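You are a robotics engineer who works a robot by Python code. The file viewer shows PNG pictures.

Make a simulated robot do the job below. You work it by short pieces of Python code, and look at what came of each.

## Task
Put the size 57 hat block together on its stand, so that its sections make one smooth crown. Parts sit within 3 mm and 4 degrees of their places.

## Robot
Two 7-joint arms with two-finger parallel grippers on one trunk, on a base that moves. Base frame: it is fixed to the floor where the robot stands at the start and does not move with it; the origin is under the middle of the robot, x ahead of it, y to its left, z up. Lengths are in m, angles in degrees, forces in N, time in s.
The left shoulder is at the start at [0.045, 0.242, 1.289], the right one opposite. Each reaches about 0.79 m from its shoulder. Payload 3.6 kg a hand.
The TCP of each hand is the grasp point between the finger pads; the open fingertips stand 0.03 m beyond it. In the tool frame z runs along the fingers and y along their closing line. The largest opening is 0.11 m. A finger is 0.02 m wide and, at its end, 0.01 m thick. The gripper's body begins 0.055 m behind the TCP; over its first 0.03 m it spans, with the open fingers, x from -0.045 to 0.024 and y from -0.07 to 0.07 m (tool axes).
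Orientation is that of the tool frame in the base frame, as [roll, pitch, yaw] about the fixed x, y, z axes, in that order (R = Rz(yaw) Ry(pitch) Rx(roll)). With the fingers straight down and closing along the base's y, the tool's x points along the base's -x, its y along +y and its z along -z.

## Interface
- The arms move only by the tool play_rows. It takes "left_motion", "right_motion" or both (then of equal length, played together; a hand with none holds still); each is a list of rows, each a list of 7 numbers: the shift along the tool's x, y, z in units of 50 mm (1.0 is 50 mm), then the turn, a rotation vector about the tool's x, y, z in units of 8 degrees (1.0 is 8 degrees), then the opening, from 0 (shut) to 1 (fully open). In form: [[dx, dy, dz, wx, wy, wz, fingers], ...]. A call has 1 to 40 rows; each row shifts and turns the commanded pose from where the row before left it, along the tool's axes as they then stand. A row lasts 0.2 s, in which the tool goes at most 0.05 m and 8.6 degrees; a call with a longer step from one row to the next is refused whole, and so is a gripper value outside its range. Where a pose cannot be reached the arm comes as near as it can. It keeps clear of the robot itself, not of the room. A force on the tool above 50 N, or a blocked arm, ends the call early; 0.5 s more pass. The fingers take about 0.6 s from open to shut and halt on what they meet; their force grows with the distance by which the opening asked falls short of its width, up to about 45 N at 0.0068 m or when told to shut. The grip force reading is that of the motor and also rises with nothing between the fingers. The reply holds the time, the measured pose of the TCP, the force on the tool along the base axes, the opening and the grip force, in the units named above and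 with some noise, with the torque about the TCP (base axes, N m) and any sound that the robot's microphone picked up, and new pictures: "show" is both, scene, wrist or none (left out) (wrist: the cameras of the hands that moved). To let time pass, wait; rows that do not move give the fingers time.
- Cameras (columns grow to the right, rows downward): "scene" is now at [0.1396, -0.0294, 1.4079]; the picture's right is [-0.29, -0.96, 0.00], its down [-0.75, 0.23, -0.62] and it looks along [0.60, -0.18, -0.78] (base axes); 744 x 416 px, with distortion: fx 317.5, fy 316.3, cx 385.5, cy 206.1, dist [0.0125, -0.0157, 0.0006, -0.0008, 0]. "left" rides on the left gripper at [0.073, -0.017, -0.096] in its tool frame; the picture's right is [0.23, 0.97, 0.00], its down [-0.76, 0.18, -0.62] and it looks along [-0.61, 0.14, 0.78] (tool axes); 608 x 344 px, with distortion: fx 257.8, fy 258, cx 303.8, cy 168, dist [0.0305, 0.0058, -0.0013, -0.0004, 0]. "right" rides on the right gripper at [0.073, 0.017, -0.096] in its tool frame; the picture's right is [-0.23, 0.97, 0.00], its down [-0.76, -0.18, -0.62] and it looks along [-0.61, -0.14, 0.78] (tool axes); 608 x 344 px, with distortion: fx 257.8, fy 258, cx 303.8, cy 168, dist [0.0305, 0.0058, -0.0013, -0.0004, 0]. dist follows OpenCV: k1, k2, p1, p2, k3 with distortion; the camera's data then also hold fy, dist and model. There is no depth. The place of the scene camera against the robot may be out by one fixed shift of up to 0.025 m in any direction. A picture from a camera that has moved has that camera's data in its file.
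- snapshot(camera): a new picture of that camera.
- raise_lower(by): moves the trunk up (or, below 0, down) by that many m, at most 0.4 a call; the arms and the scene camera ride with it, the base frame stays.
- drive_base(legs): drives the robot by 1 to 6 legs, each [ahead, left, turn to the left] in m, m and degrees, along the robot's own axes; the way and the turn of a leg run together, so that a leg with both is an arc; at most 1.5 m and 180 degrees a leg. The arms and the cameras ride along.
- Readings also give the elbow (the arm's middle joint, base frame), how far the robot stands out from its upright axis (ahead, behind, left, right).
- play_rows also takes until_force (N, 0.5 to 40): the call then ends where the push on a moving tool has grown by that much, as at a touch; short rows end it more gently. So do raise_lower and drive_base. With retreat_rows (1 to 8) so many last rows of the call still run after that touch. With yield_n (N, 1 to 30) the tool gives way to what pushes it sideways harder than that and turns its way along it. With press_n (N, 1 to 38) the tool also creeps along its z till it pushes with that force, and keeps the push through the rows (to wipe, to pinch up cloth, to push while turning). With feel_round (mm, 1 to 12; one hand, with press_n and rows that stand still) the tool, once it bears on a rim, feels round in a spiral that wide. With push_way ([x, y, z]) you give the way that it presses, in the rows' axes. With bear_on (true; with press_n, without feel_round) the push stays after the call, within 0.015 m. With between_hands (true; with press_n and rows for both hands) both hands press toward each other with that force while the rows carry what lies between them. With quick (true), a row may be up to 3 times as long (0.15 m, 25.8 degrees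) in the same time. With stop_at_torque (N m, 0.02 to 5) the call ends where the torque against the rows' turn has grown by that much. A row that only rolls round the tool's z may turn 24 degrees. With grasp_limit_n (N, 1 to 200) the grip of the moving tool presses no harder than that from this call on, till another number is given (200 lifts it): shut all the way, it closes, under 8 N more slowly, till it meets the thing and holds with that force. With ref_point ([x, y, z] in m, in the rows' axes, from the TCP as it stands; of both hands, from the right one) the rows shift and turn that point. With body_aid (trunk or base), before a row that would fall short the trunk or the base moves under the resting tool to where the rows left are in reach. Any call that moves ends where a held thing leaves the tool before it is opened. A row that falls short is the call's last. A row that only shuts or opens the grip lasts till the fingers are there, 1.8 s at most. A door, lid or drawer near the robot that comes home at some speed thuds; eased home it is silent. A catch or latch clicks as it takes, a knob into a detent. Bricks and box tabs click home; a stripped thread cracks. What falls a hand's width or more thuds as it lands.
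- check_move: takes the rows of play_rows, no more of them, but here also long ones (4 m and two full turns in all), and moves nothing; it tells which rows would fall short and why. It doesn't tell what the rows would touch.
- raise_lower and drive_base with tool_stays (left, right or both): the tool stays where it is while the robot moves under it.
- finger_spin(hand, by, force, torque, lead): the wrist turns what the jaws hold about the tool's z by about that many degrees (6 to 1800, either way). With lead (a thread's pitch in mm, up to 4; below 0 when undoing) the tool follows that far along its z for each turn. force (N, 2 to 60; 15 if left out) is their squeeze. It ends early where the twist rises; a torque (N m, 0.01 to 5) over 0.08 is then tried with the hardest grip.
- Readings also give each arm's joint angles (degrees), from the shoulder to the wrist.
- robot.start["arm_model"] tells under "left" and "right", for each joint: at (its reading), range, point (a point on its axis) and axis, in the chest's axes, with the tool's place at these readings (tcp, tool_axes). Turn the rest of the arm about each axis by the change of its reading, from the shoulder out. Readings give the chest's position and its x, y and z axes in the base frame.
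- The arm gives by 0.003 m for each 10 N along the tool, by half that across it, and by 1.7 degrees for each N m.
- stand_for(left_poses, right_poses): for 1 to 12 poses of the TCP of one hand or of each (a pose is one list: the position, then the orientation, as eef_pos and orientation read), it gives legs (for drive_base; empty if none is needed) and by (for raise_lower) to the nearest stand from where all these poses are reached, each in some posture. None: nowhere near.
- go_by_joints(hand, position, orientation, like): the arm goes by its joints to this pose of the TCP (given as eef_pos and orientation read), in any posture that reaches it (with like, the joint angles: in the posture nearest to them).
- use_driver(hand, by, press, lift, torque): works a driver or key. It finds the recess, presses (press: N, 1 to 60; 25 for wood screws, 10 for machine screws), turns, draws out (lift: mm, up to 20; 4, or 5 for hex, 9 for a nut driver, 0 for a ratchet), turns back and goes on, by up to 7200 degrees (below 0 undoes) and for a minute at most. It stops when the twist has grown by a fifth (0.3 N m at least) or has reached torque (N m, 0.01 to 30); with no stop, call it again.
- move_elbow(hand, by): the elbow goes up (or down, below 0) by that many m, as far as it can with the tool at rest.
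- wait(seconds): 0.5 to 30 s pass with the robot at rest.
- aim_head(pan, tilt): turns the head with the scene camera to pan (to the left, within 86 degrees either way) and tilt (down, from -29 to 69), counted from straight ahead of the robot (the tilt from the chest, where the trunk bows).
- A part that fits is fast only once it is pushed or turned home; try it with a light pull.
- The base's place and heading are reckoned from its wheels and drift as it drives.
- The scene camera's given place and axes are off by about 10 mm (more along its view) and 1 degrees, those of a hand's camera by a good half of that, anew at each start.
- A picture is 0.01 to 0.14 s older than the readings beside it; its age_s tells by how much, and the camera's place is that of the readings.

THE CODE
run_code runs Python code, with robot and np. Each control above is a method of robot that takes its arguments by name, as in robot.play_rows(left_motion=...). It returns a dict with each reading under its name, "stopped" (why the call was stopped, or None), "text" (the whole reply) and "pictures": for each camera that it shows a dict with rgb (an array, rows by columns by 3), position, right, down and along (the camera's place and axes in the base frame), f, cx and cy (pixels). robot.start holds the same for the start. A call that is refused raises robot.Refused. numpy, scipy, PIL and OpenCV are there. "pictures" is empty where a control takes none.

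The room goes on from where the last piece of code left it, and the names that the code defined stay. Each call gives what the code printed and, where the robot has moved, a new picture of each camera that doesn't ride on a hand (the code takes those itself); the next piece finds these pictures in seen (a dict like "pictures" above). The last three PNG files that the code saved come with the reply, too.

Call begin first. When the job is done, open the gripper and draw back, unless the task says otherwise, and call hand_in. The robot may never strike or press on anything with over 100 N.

Request:
begin()

```text
The code runs in /workdir/runs/start0.
time: 0.0
left_eef_pos: [0.411, 0.0162, 1.2142]
left_orientation: [180.0, 0.0, -180.0]
left_contact_force: [0.6, -0.3, 0.7]
left_moment: [-0.03, -0.04, -0.02]
left_width: 0.1099
left_finger_force: 0.1
left_joint angles: [112.1, 15.4, -90.4, 96.1, 144.8, -113.0, 118.1]
left_elbow: [0.3382, 0.296, 1.3851]
right_eef_pos: [0.2838, -0.2977, 1.2182]
right_orientation: [180.0, 0.0, -180.0]
right_contact_force: [-0.3, 0.4, 0.4]
right_moment: [-0.03, -0.01, -0.02]
right_width: 0.1099
right_finger_force: 0.0
right_joint angles: [102.0, 74.9, -69.7, 137.6, 163.8, -136.1, 117.4]
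right_elbow: [0.1514, -0.533, 1.3173]
trunk travel left (down, up): [-0.404, 0.359]
robot x, y, heading: [-0.0013, -0.0013, -0.0]
stands out: [0.469, 0.317, 0.35, 0.603]
chest position: [0.0264, -0.0017, 1.2903]
chest axes: [[0.9975, 0.0, -0.0711], [0.0, 1.0, 0.0002], [0.0711, -0.0002, 0.9975]]
head pan, tilt: [-16.9, 51.5]
at 0 s; pictures: scene
```

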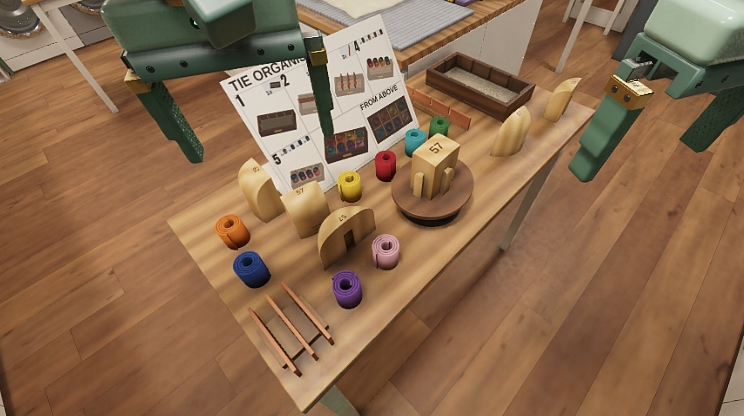

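```python
from PIL import Image
import cv2, json
print(robot.start.keys())
print({k:v for k,v in robot.start.items() if k not in('pictures','text')})
p=robot.start['pictures']['scene']
print({k:v for k,v in p.items() if k!='rgb'})
def save(rgb,name,box=None,s=2):
    im=Image.fromarray(np.asarray(rgb).astype(np.uint8))
    if box: im=im.crop(box)
    im=im.resize((int(im.width*s),int(im.height*s)),Image.LANCZOS)
    im.save(name)
save(p['rgb'],'a.png',(200,50,620,350),3.5)
```

```text
dict_keys(['stopped', 'text', 'time', 'left_eef_pos', 'left_orientation', 'left_contact_force', 'left_moment', 'left_width', 'left_finger_force', 'left_joint angles', 'left_elbow', 'right_eef_pos', 'right_orientation', 'right_contact_force', 'right_moment', 'right_width', 'right_finger_force', 'right_joint angles', 'right_elbow', 'trunk travel left (down, up)', 'robot x, y, heading', 'stands out', 'chest position', 'chest axes', 'head pan, tilt', 'pictures', 'arm_model'])
{'stopped': None, 'time': 0.0, 'left_eef_pos': [0.411, 0.0162, 1.2142], 'left_orientation': [180.0, 0.0, -180.0], 'left_contact_force': [0.6, -0.3, 0.7], 'left_moment': [-0.03, -0.04, -0.02], 'left_width': 0.1099, 'left_finger_force': 0.1, 'left_joint angles': [112.1, 15.4, -90.4, 96.1, 144.8, -113.0, 118.1], 'left_elbow': [0.3382, 0.296, 1.3851], 'right_eef_pos': [0.2838, -0.2977, 1.2182], 'right_orientation': [180.0, 0.0, -180.0], 'right_contact_force': [-0.3, 0.4, 0.4], 'right_moment': [-0.03, -0.01, -0.02], 'right_width': 0.1099, 'right_finger_force': 0.0, 'right_joint angles': [102.0, 74.9, -69.7, 137.6, 163.8, -136.1, 117.4], 'right_elbow': [0.1514, -0.533, 1.3173], 'trunk travel left (down, up)': [-0.404, 0.359], 'robot x, y, heading': [-0.0013, -0.0013, -0.0], 'stands out': [0.469, 0.317, 0.35, 0.603], 'chest position':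 [0.0264, -0.0017, 1.2903], 'chest axes': [[0.9975, 0.0, -0.0711], [0.0, 1.0, 0.0002], [0.0711, -0.0002, 0.9975]], 'head pan, tilt': [-16.9, 51.5], 'arm_model': {'left': {'at': [112.06, 15.36, -90.44, 96.12, 144.79, -112.96, 118.13], 'range': [[-66.0, 170.0], [-23.0, 147.0], [-147.0, 147.0], [2.0, 144.0], [-164.0, 164.0], [-164.0, 164.0], [-172.0, 172.0]], 'point': [[0.0195, 0.1739, 0.0002], [0.0195, 0.2419, 0.0002], [0.1031, 0.2667, 0.0341], [0.3055, 0.2964, 0.116], [0.3461, 0.2102, 0.1317], [0.3758, 0.0169, 0.1422], [0.3798, 0.0169, 0.0873]], 'axis': [[0.0, -1.0, 0.0002], [-0.376, 0.0001, 0.9266], [-0.8935, -0.2649, -0.3625], [0.3741, 0.0072, -0.9274], [-0.1517, 0.987, -0.0535], [-0.7973, 0.4083, 0.4445], [-0.0712, 0.0002, 0.9975]], 'slides': [False, False, False, False, False, False, False], 'tcp': [0.3894, 0.0168, -0.0473], 'tool_axes': [[-0.9975, -0.0001, -0.0712], [-0.0001, 1.0, -0.0002], [0.0712, -0.0002, -0.9975]]}, 'right': {'at': [101.95, 74.94, -69.72, 137.56, 163.77, -136.06, 117.44], 'range': [[-66.0, 170.0], [-23.0, 147.0], [-147.0, 147.0], [2.0, 144.0], [-164.0, 164.0], [-164.0, 164.0], [-172.0, 172.0]], 'point': [[0.0195, -0.1735, 0.0003], [0.0195, -0.2415, 0.0003], [0.0432, -0.3319, 0.0053], [0.1225, -0.5357, 0.0325], [0.1784, -0.4686, 0.074], [0.2492, -0.2968, 0.1358], [0.2532, -0.2969, 0.081]], 'axis': [[0.0, -1.0, 0.0002], [0.2075, -0.0002, -0.9782], [0.2542, -0.9656, 0.0541], [-0.522, -0.0899, 0.8482], [0.3618, 0.8772, 0.3157], [0.802, 0.3993, -0.4443], [0.0715, -0.0009, -0.9974]], 'slides': [False, False, False, False, False, False, False], 'tcp': [0.2628, -0.297, -0.0537], 'tool_axes': [[-0.9974, -0.001, -0.0715], [-0.0009, 1.0, -0.001], [0.0715, -0.0009, -0.9974]]}}}
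{'position': array([ 0.1396, -0.0294,  1.4079]), 'right': array([-0.2906, -0.9569,  0.    ]), 'down': array([-0.7492,  0.2275, -0.622 ]), 'along': array([ 0.5952, -0.1807, -0.783 ]), 'f': 317.5, 'cx': 385.5, 'cy': 206.1, 'fy': 316.3, 'dist': array([ 0.0125, -0.0157,  0.0006, -0.0008,  0.    ]), 'model': 'radial', 'age_s': 0.033}
at 0 s; pictures: a.png
```

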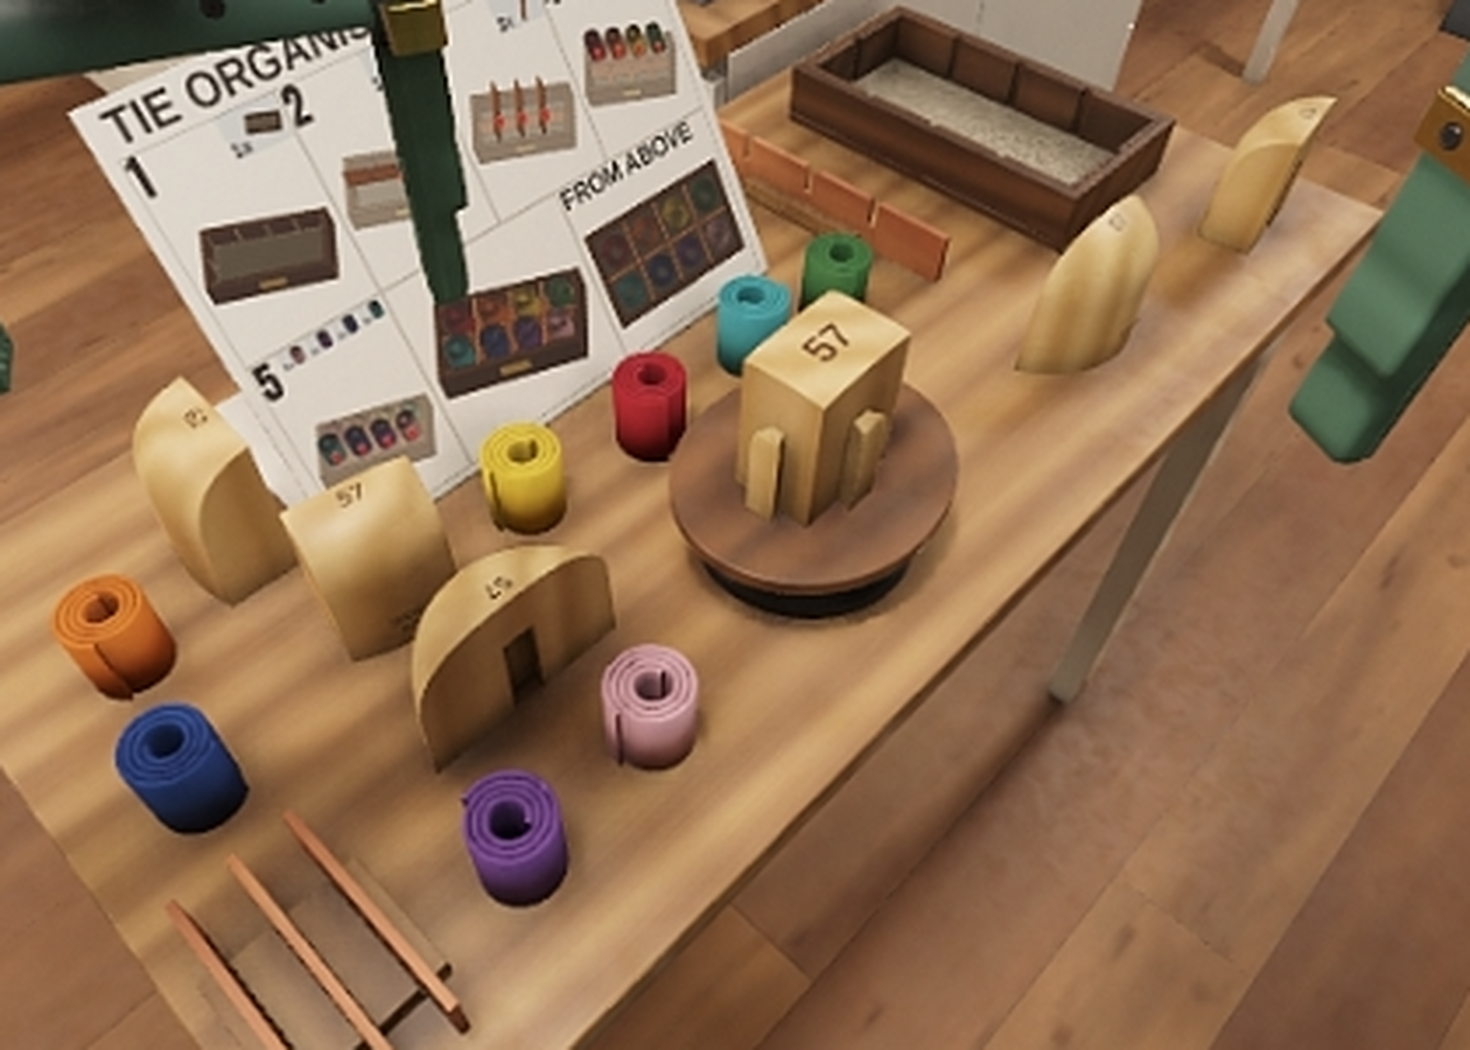

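```python
from scipy.spatial.transform import Rotation as Rot
np.set_printoptions(precision=4,suppress=True)
def Kof(p): return np.array([[p['f'],0,p['cx']],[0,p.get('fy',p['f']),p['cy']],[0,0,1.]])
def ray(p,u,v):
    x,y=cv2.undistortPoints(np.array([[[u,v]]],float),Kof(p),np.array(p['dist'],float))[0,0]
    d=x*np.array(p['right'])+y*np.array(p['down'])+np.array(p['along'])
    return np.array(p['position'],float),d/np.linalg.norm(d)
def onz(p,u,v,z):
    o,d=ray(p,u,v); return o+d*(z-o[2])/d[2]
def proj(p,X):
    X=np.atleast_2d(np.array(X,float))
    R=np.array([p['right'],p['down'],p['along']],float)
    c=(X-np.array(p['position']))@R.T
    uv,_=cv2.projectPoints(c,np.zeros(3),np.zeros(3),Kof(p),np.array(p['dist'],float))
    return uv[:,0]
def tri(obs):
    A=np.zeros((3,3));b=np.zeros(3);rs=[]
    for p,u,v in obs:
        o,d=ray(p,u,v);M=np.eye(3)-np.outer(d,d);A+=M;b+=M@o;rs.append((o,M))
    X=np.linalg.solve(A,b)
    return X,[round(float(np.linalg.norm(M@(X-o))),4) for o,M in rs]
S0=robot.start['pictures']['scene']
r=robot.snapshot(camera='left');print(r.keys());L0=r['pictures']['left']
r=robot.snapshot(camera='right');R0=r['pictures']['right']
print(r['text'])
print({k:v for k,v in L0.items() if k!='rgb'})
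save(L0['rgb'],'a.png');save(R0['rgb'],'b.png')
```

```text
dict_keys(['stopped', 'text', 'taken', 'pictures'])
taken
{'position': array([ 0.339 , -0.0006,  1.3095]), 'right': array([-0.2265,  0.974 ,  0.002 ]), 'down': array([0.7631, 0.1762, 0.6219]), 'along': array([ 0.6053,  0.1423, -0.7832]), 'f': 257.8, 'cx': 303.8, 'cy': 168.0, 'fy': 258.0, 'dist': array([ 0.0305,  0.0058, -0.0013, -0.0004,  0.    ]), 'model': 'radial', 'age_s': 0.039}
at 0 s; pictures: a.png, b.png
```

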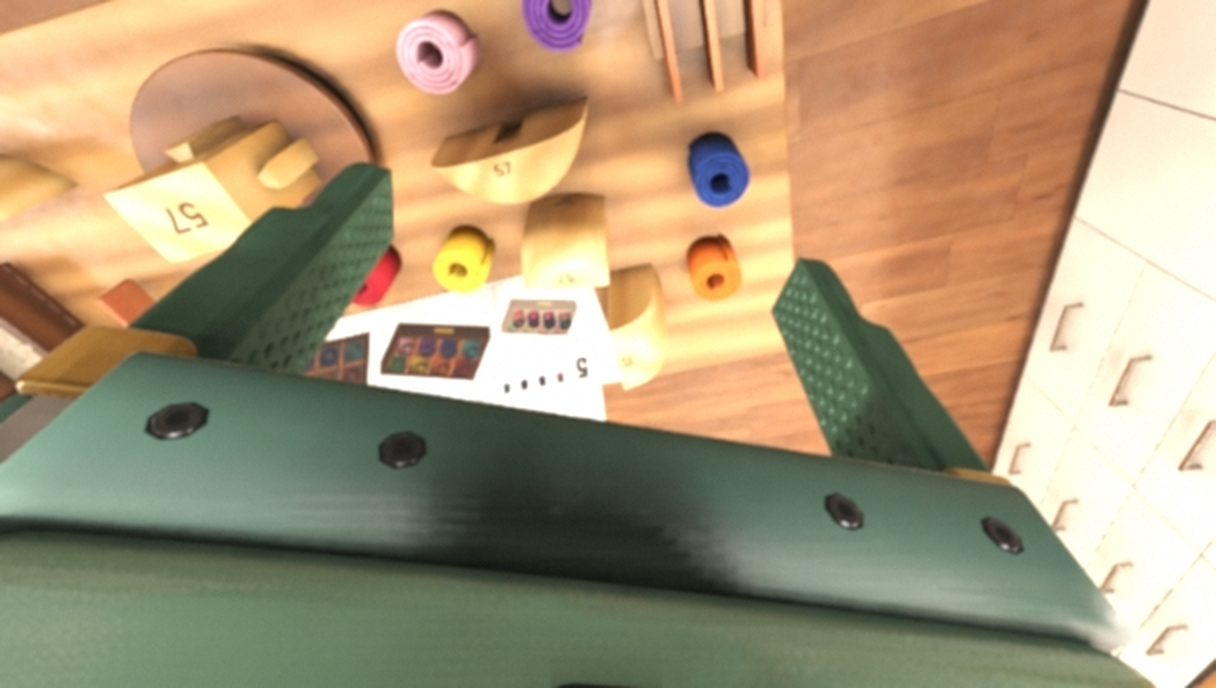

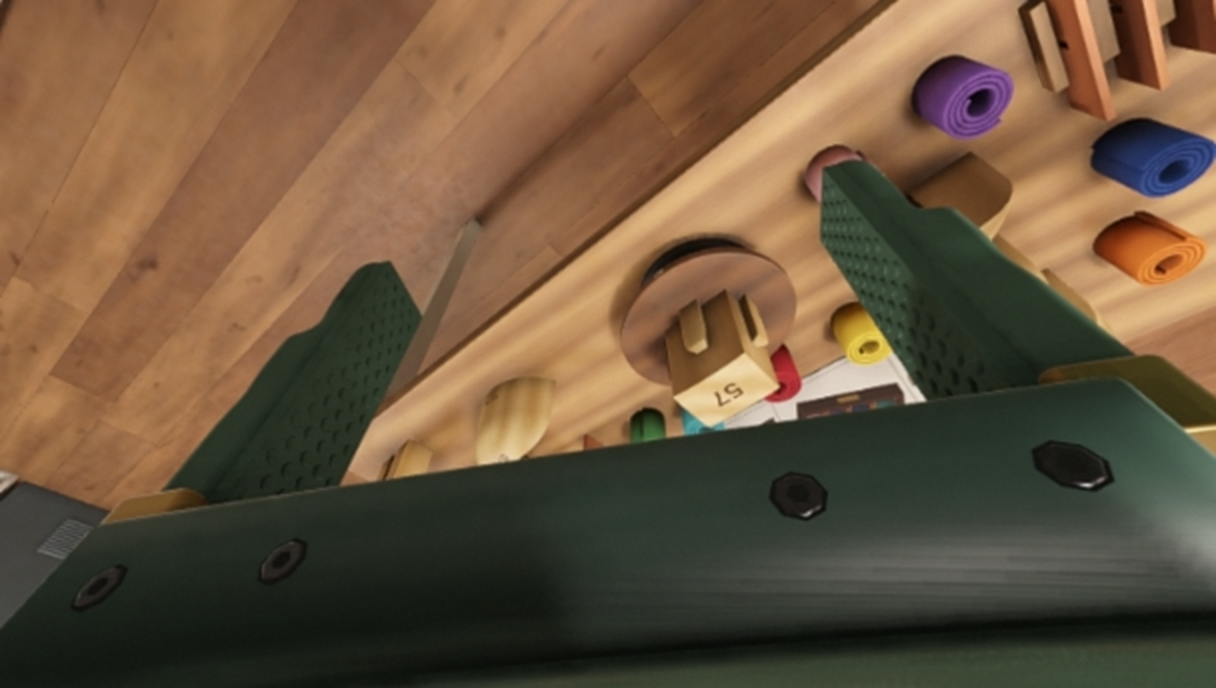

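```python
def sc(x,y): return (S0,200+x/3.5-0.36,50+y/3.5-0.36)
print('57 key',tri([sc(826,343),(L0,186/2,215/2),(R0,727/2,394/2)]))
print('pink',tri([sc(651,682),(L0,430/2,55/2)]))
print('purple',tri([sc(510,817),(R0,980/2,100/2),(L0,560/2,8/2)]))
print('blue',tri([sc(165,740),(R0,1177/2,168/2),(L0,720/2,183/2)]))
print('orange',tri([sc(100,605),(R0,1167/2,264/2),(L0,715/2,276/2)]))
print('yellow',tri([sc(523,449),(R0,868/2,345/2),(L0,458/2,270/2)]))
print('side 57',tri([sc(499,587),(L0,503/2,170/2)]))
print('side corner',tri([sc(438,772),(L0,587/2,99/2),(R0,971/2,153/2)]))
```

```text
57 key (array([ 0.562 , -0.2523,  0.9829]), [0.0145, 0.0115, 0.0036])
pink (array([ 0.4453, -0.116 ,  0.8826]), [0.0074, 0.0074])
purple (array([ 0.3911, -0.0261,  0.8796]), [0.0065, 0.0049, 0.0053])
blue (array([0.4819, 0.1311, 0.8881]), [0.0027, 0.0041, 0.0014])
orange (array([0.5726, 0.158 , 0.8943]), [0.0066, 0.0029, 0.0048])
yellow (array([ 0.6264, -0.0878,  0.8847]), [0.0114, 0.0053, 0.0082])
side 57 (array([ 0.4962, -0.0486,  0.9335]), [0.0058, 0.0058])
side corner (array([0.4571, 0.0062, 0.8282]), [0.005, 0.0044, 0.0032])
at 0 s; pictures: none, as the robot has not moved
```

```python
zt=0.832
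for n,(u,v) in dict(tabFL=(304,412),tabBL=(167,220),tabFR=(594,110)).items(): print(n,onz(S0,u,v,zt))
for n,(x,y) in dict(A1=(232,604),A2=(290,570),B1=(356,660),C1=(438,772),C2=(615,627),D1=(1017,370),D2=(1135,325),E1=(1200,238),E2=(1245,253),E3=(1275,220),stand=(805,570)).items():
    print(n,onz(*sc(x,y),zt))
r=robot.aim_head(pan=-45,tilt=40);S1=r['pictures']['scene'];save(S1['rgb'],'a.png')
r=robot.aim_head(pan=30,tilt=45);S2=r['pictures']['scene'];save(S2['rgb'],'b.png')
r=robot.aim_head(pan=-80,tilt=55);S3=r['pictures']['scene'];save(S3['rgb'],'c.png')
```

```text
tabFL [0.2288 0.0731 0.832 ]
tabBL [0.6812 0.3154 0.832 ]
tabFR [ 0.7524 -0.8808  0.832 ]
A1 [0.6107 0.1052 0.832 ]
A2 [0.6277 0.0674 0.832 ]
B1 [0.5454 0.0356 0.832 ]
C1 [0.4558 0.001  0.832 ]
C2 [ 0.5229 -0.1225  0.832 ]
D1 [ 0.6618 -0.4784  0.832 ]
D2 [ 0.6815 -0.5925  0.832 ]
E1 [ 0.7645 -0.7074  0.832 ]
E2 [ 0.7356 -0.7314  0.832 ]
E3 [ 0.768  -0.7845  0.832 ]
stand [ 0.5302 -0.2532  0.832 ]
at 5 s; pictures: scene, a.png, b.png, c.png
```

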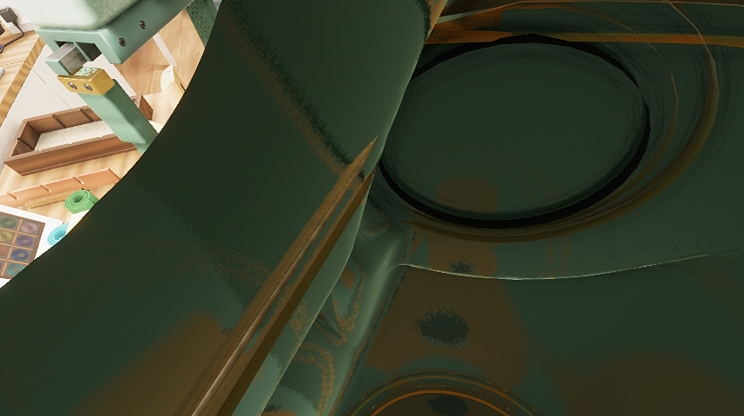

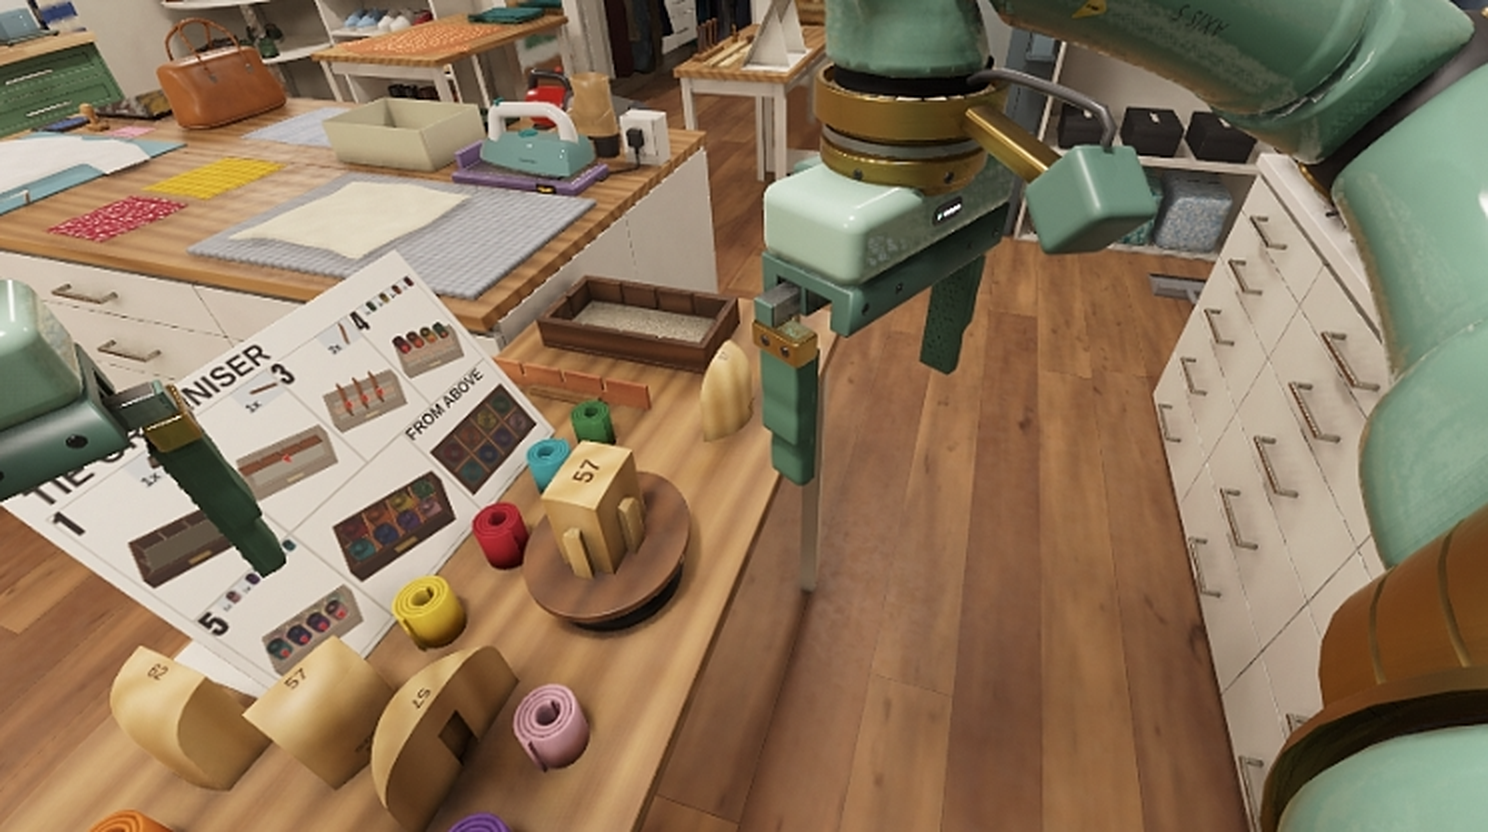

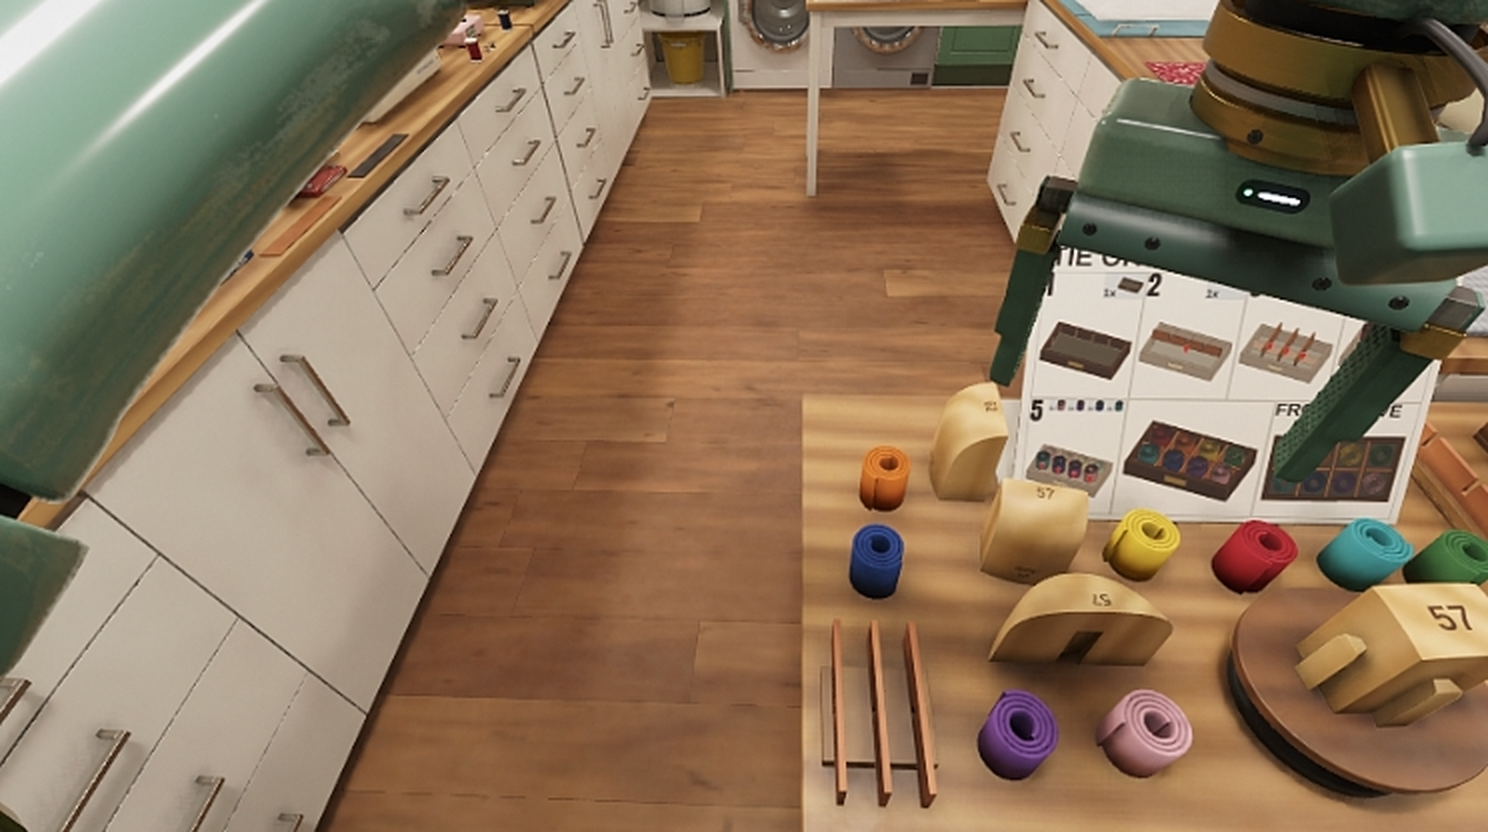

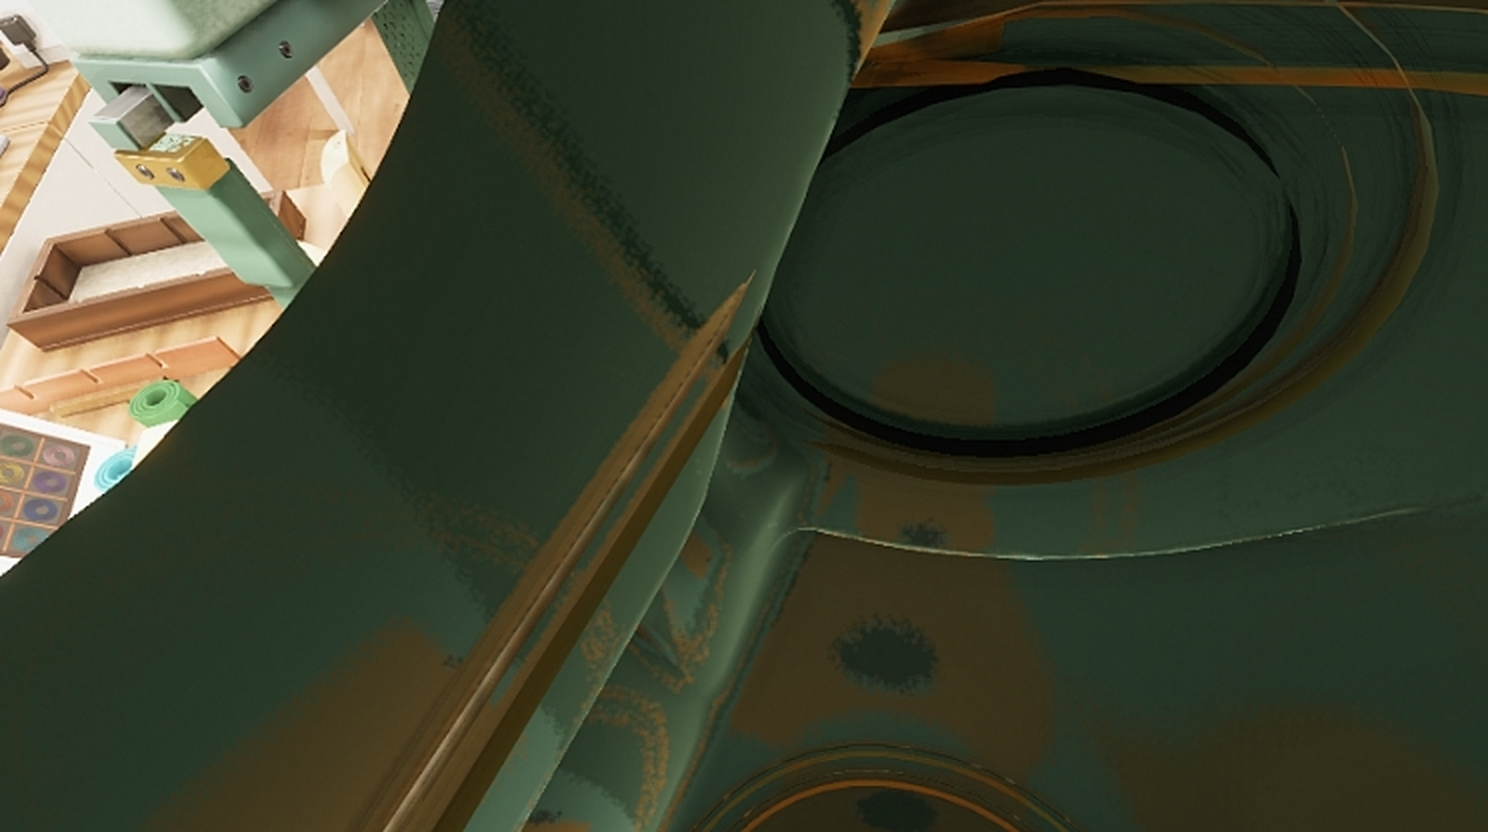

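```python
O=np.array([0.2288,0.0731]);U=np.array([0.481,-0.877]);W=np.array([0.877,0.481])
def tw(X): d=np.array(X[:2])-O; return np.array([d@U,d@W])
for uv in [(1155,392),(1200,610),(1240,828)]:
    for z in (0,0.08):
        X=onz(S1,uv[0]/2,uv[1]/2,z);print(uv,z,X,tw(X))
for uv in [(1262,155),(1330,215)]:
    X=onz(S1,uv[0]/2,uv[1]/2,0.9);print(uv,X,tw(X))
X=onz(S1,808/2,588/2,0);print('leg',X,tw(X))
for uv in [(330,828),(475,470),(650,100)]:
    X=onz(S2,uv[0]/2,uv[1]/2,0);print('left cab',X,tw(X))
for uv in [(803,396),(803,828)]:
    X=onz(S2,uv[0]/2,uv[1]/2,zt);print('table',X,tw(X))
r=robot.aim_head(pan=-20,tilt=69);S4=r['pictures']['scene'];save(S4['rgb'],'a.png')
save(S2['rgb'],'b.png',(440,170,620,350),6)
```

```text
(1155, 392) 0 [ 0.4248 -2.3513  0.    ] [ 2.2205 -0.9943]
(1155, 392) 0.08 [ 0.408  -2.2243  0.08  ] [ 2.1011 -0.9479]
(1200, 610) 0 [ 0.0001 -1.5024  0.    ] [ 1.2717 -0.9583]
(1200, 610) 0.08 [ 0.0072 -1.4229  0.08  ] [ 1.2054 -0.914 ]
(1240, 828) 0 [-0.2266 -1.0363  0.    ] [ 0.7538 -0.933 ]
(1240, 828) 0.08 [-0.2069 -0.9829  0.08  ] [ 0.7165 -0.89  ]
(1262, 155) [ 0.4131 -2.1163  0.9   ] [ 2.0087 -0.8915]
(1330, 215) [ 0.2046 -1.7972  0.9   ] [ 1.6286 -0.9209]
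leg [ 0.7498 -0.8427  0.    ] [1.0538 0.0165]
left cab [-0.0269  0.9309  0.    ] [-0.8753  0.1884]
left cab [0.7358 1.3888 0.    ] [-0.91    1.0775]
left cab [3.3867 2.8024 0.    ] [-0.8746  4.0823]
table [0.6962 0.3276 0.832 ] [0.0017 0.5324]
table [0.2575 0.0944 0.832 ] [-0.0049  0.0354]
at 7 s; pictures: scene, a.png, b.png
```

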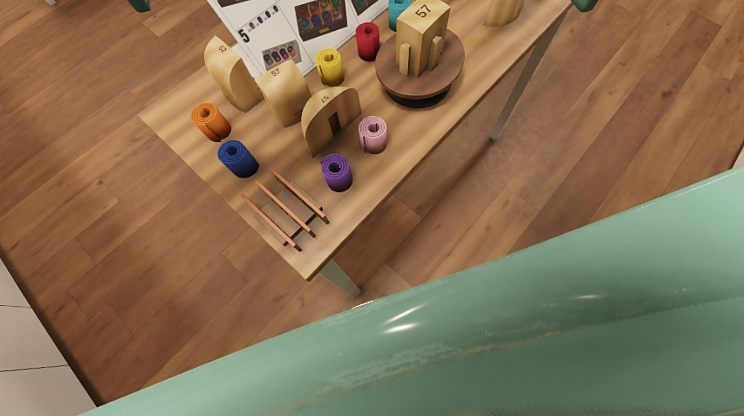

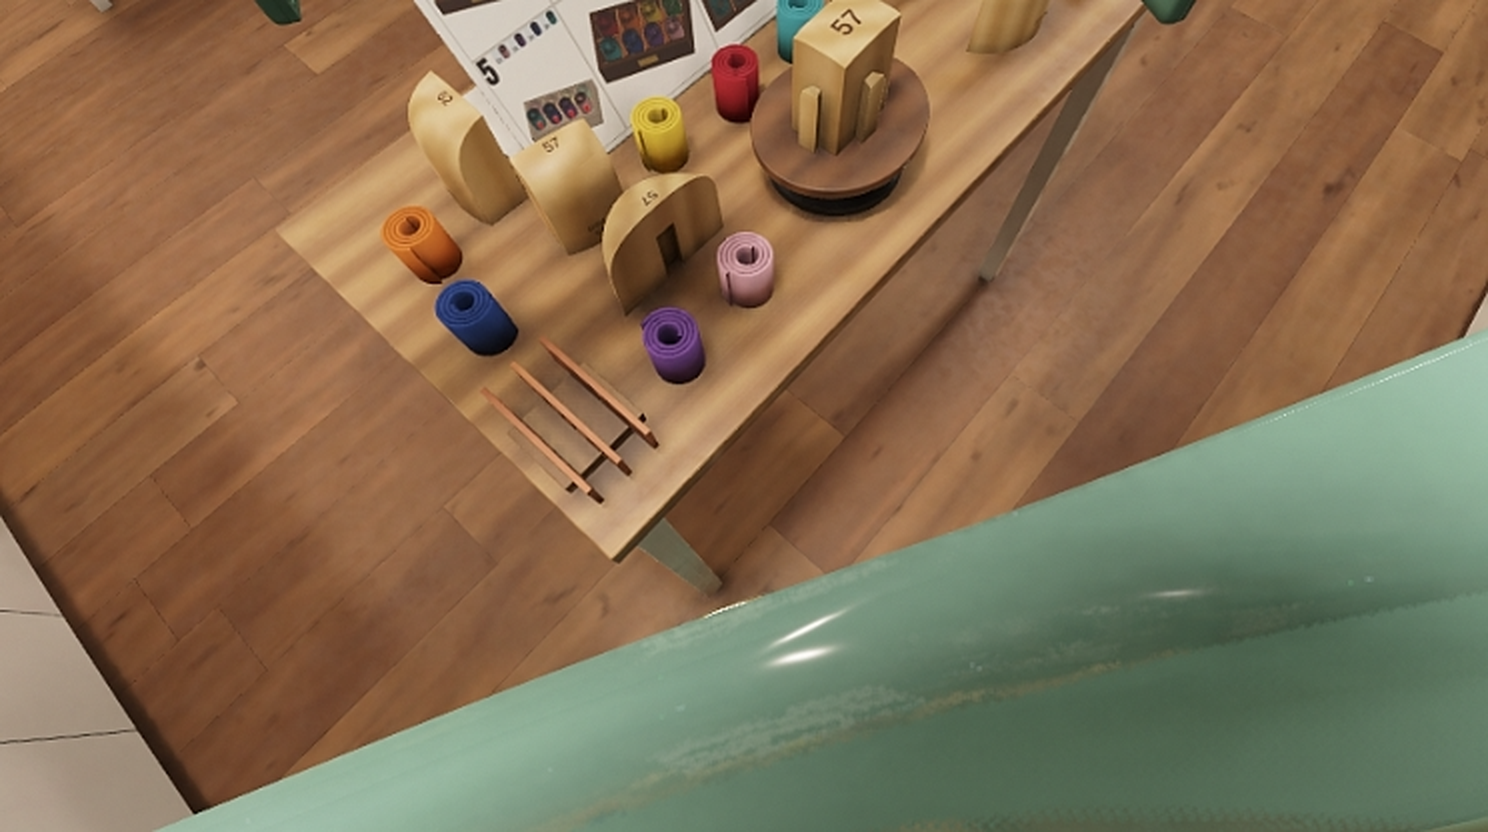

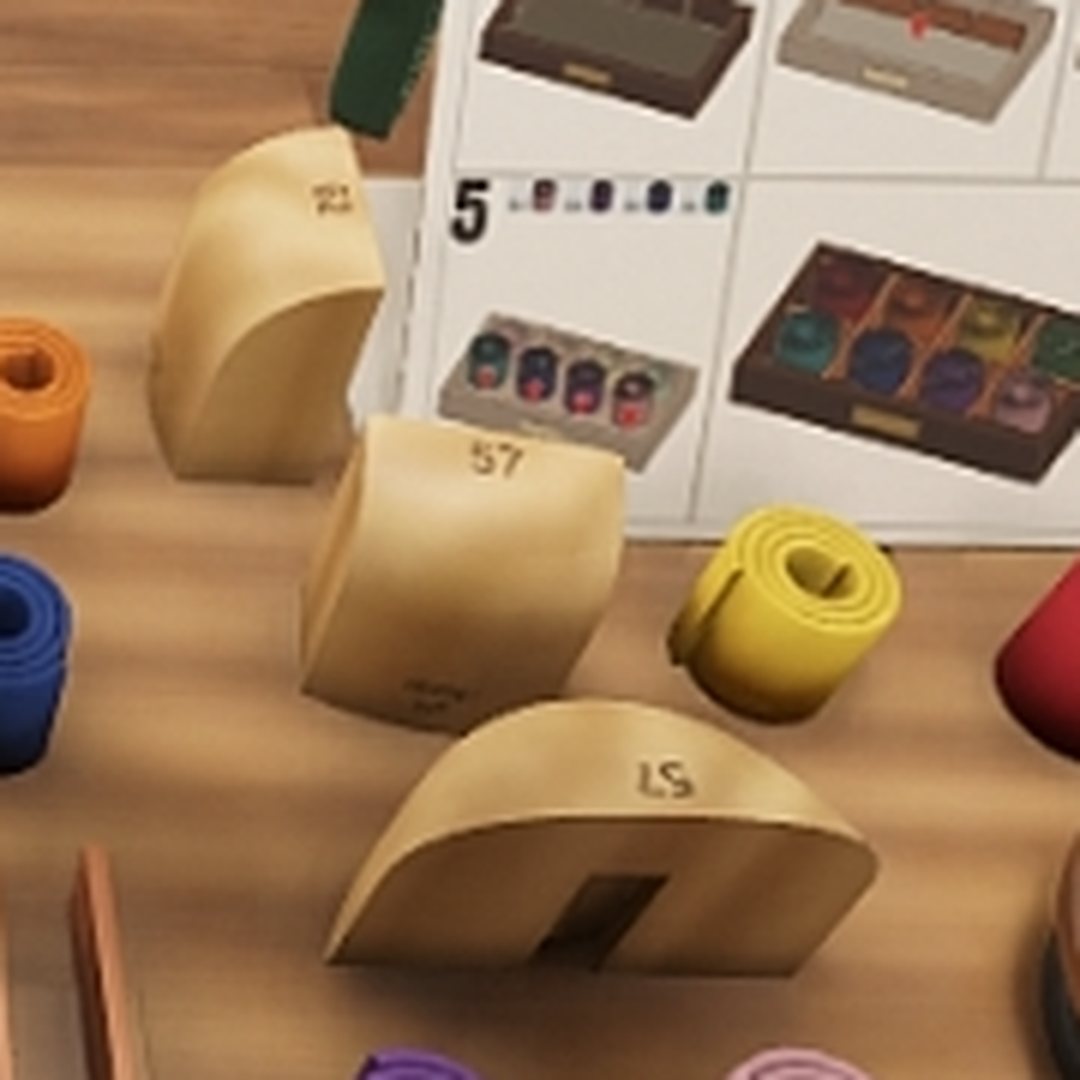

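```python
last=dict(r)
grip={'left':1.0,'right':1.0}
def upd(r):
    global last
    if 'left_eef_pos' in r: last=dict(r)
    return r
def pose(h,r=None):
    r=r or last
    return np.array(r[h+'_eef_pos'],float),Rot.from_euler('xyz',r[h+'_orientation'],degrees=True)
def down(yaw,tilt=0,roll=0):
    # fingers down; yaw=0: tool x along -X (camera behind); tilt>0: fingers lean forward (away from camera side)
    return Rot.from_euler('z',yaw,degrees=True)*Rot.from_euler('y',-tilt,degrees=True)*Rot.from_euler('x',roll,degrees=True)*Rot.from_euler('y',180,degrees=True)
def mkrows(p0,Ra,p1,Rb,g,step=0.03,ang=6,n=None):
    rv=(Ra.inv()*Rb).as_rotvec();d=np.array(p1)-p0
    if n is None: n=int(max(1,np.ceil(np.linalg.norm(d)/step),np.ceil(np.degrees(np.linalg.norm(rv))/ang)))
    rows=[]
    for i in range(n):
        Ri=Ra*Rot.from_rotvec(rv*i/n)
        rows.append([float(x) for x in list(Ri.inv().apply(d/n)/0.05)+list(np.degrees(rv)/n/8)+[g]])
    return rows
def st(h,r=None):
    r=r or last
    print(h,'t',r['time'],'pos',r[h+'_eef_pos'],'ori',r[h+'_orientation'],'F',r[h+'_contact_force'],'M',r[h+'_moment'],'w',r[h+'_width'],'gf',r[h+'_finger_force'],'stop',r['stopped'])
def chk(h,p1,Rb=None):
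    p0,Ra=pose(h)
    rows=mkrows(p0,Ra,p1,Ra if Rb is None else Rb,grip[h],0.04,7)
    return robot.check_move(**{h+'_motion':rows})['text']
def move(h,p1,Rb=None,g=None,step=0.03,ang=6,quiet=False,**kw):
    p0,Ra=pose(h)
    if g is not None: grip[h]=g
    rows=mkrows(p0,Ra,p1,Ra if Rb is None else Rb,grip[h],step,ang)
    for i in range(0,len(rows),40):
        r=upd(robot.play_rows(**{h+'_motion':rows[i:i+40]},**kw))
        if r['stopped']: break
    if not quiet or r['stopped']: st(h)
    return r
def snap(h):
    p=robot.snapshot(camera=h)['pictures'][h]
    p['state']={k:v for k,v in last.items() if k not in('pictures','text')}
    p['cam']=h
    return p
print(down(0).as_matrix(), down(0,20).as_matrix())
print(chk('left',[0.52,0.12,1.08],down(0)))
```

```text
[[-1.  0.  0.]
 [ 0.  1.  0.]
 [-0.  0. -1.]] [[-0.9397  0.      0.342 ]
 [ 0.      1.      0.    ]
 [-0.342   0.     -0.9397]]
every row is in reach
at 7 s; pictures: scene
```

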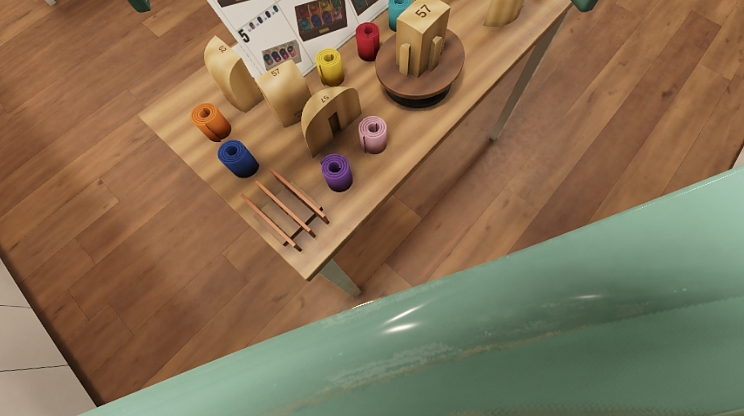

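```python
r=upd(robot.aim_head(pan=10,tilt=50))
move('left',[0.53,0.12,1.08],down(0))
L1=snap('left');save(L1['rgb'],'a.png',(100,0,450,230),4)
print(last['text'])
```

```text
left t 10.5 pos [0.5301, 0.1213, 1.0804] ori [180.0, -0.1, -180.0] F [0.2, -0.5, 0.3] M [0.01, -0.01, 0.03] w 0.1099 gf 0.1 stop None
time: 10.5
left_eef_pos: [0.5301, 0.1213, 1.0804]
left_orientation: [180.0, -0.1, -180.0]
left_contact_force: [0.2, -0.5, 0.3]
left_moment: [0.01, -0.01, 0.03]
left_width: 0.1099
left_finger_force: 0.1
left_joint angles: [91.8, 23.8, -89.7, 79.1, 122.7, -108.1, 89.8]
left_elbow: [0.3462, 0.3396, 1.2785]
right_eef_pos: [0.2836, -0.2976, 1.2183]
right_orientation: [180.0, 0.0, 179.9]
right_contact_force: [-0.2, 0.1, 0.6]
right_moment: [0.0, 0.01, 0.02]
right_width: 0.1099
right_finger_force: 0.0
right_joint angles: [102.0, 74.9, -69.7, 137.5, 163.8, -136.1, 117.5]
right_elbow: [0.1501, -0.536, 1.314]
left joints allow a turn about the tool's z of: [290.0, -110.0]
trunk travel left (down, up): [-0.404, 0.359]
robot x, y, heading: [-0.0013, -0.0013, -0.0]
stands out: [0.585, 0.317, 0.406, 0.603]
chest position: [0.0261, -0.0018, 1.2903]
chest axes: [[0.9975, 0.0, -0.0709], [0.0, 1.0, 0.0002], [0.0709, -0.0002, 0.9975]]
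head pan, tilt: [10.0, 50.0]
at 11 s; pictures: scene, a.png
```

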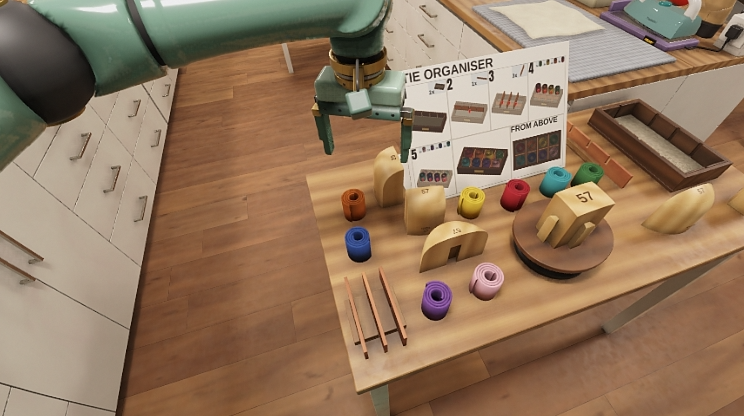

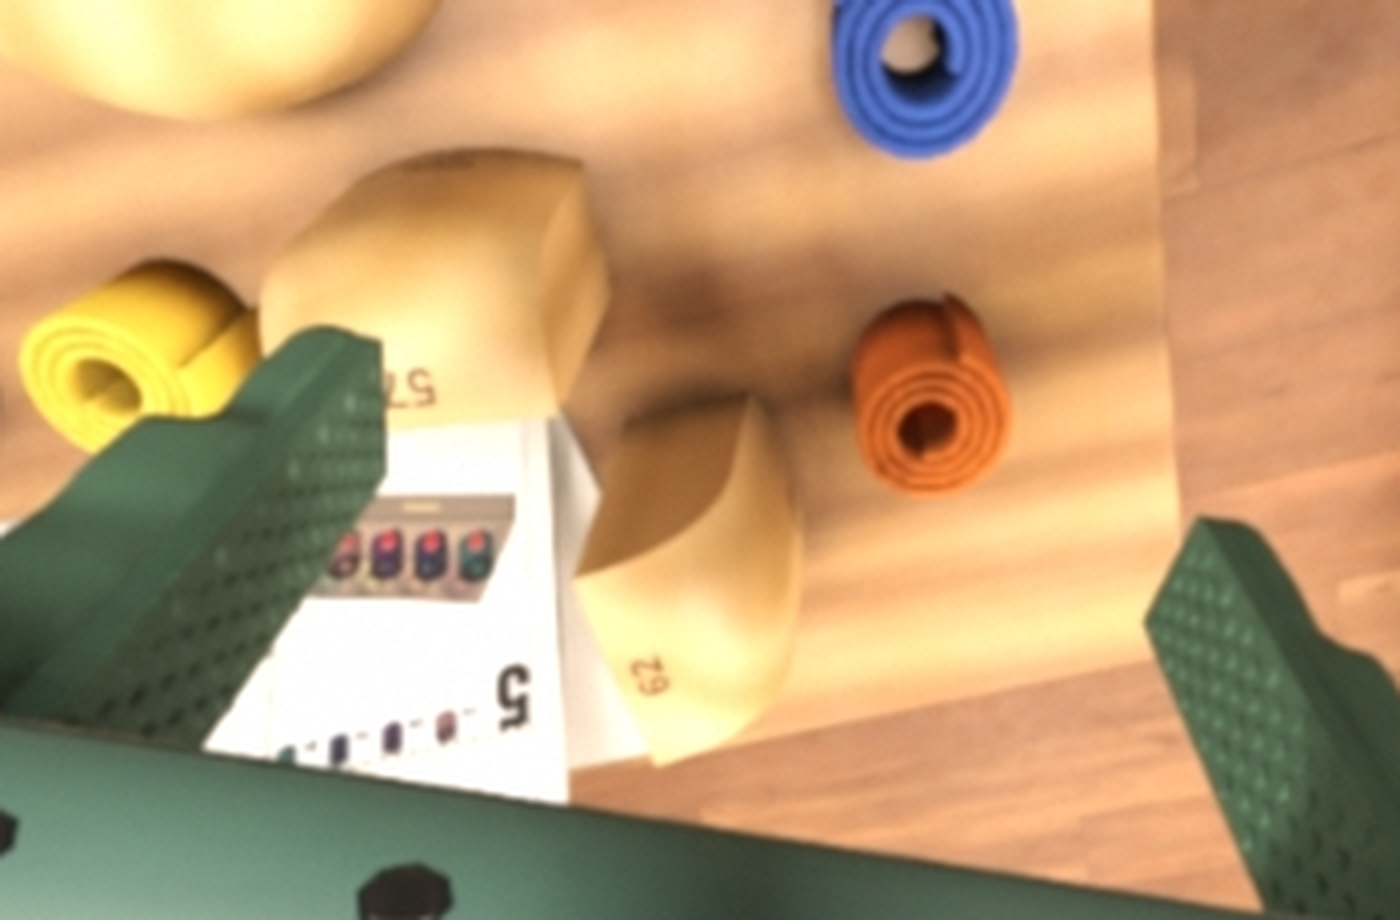

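```python
move('left',[0.36,0.20,1.22],down(0))
r=upd(robot.drive_base(legs=[[-0.145,-0.08,0],[0,0,28.7]]))
print(r['stopped'],r['robot x, y, heading'],r['stands out'])
r=upd(robot.aim_head(pan=-25,tilt=55))
```

```text
left t 12.6 pos [0.3603, 0.198, 1.2203] ori [-179.9, 0.3, -179.9] F [0.1, 0.1, 0.3] M [0.02, 0.0, -0.04] w 0.1099 gf 0.0 stop None
None [-0.1439, -0.0763, 28.7] [0.417, 0.298, 0.526, 0.603]
at 17 s; pictures: scene
```

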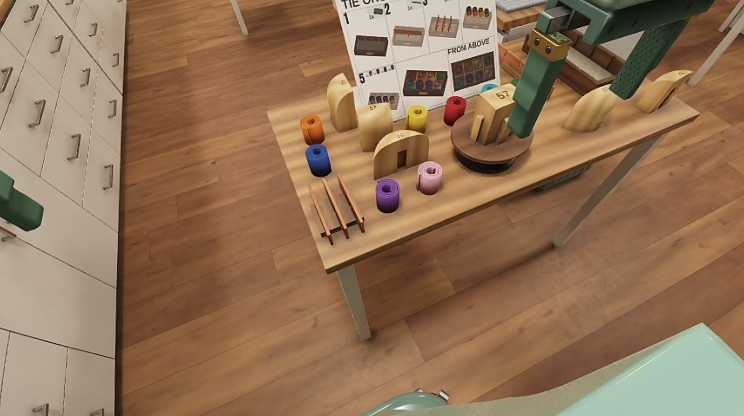

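```python
p=seen['scene'];print(tw(onz(p,560,185,0)),tw(onz(p,327,270,zt)),tw(onz(p,699,115,zt)))
r=upd(robot.drive_base(legs=[[0,-0.53,0]]))
print(r['stopped'],r['robot x, y, heading'],r['stands out'],tw(r['robot x, y, heading']))
r=upd(robot.aim_head(pan=0,tilt=58))
```

```text
[1.3659 0.3336] [-0.0022  0.0021] [1.0844 0.0038]
None [0.1116, -0.5439, 28.9] [0.417, 0.298, 0.527, 0.602] [ 0.4847 -0.3996]
at 22 s; pictures: scene
```

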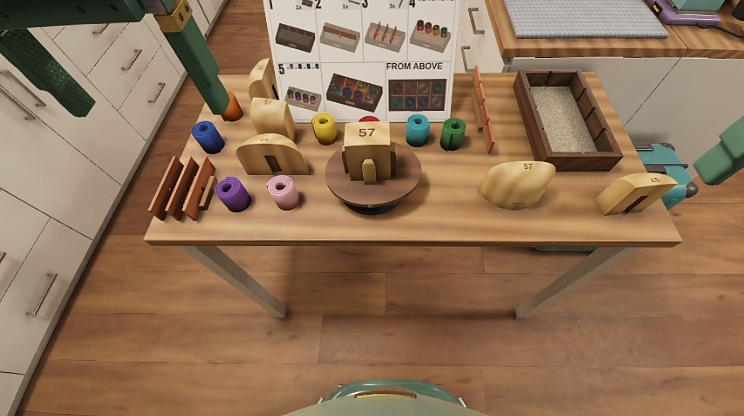

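```python
S5=seen['scene']
r=upd(robot.drive_base(legs=[[0.12,0,0]]))
print(r['stopped'],r['robot x, y, heading'],r['stands out'],tw(r['robot x, y, heading']))
S6=snap('scene')
save(S6['rgb'],'a.png',(190,50,450,230),5.5)
save(S6['rgb'],'b.png',(460,90,744,240),5)
```

```text
None [0.2214, -0.4837, 28.4] [0.418, 0.301, 0.526, 0.603] [ 0.4848 -0.2743]
at 25 s; pictures: scene, a.png, b.png
```

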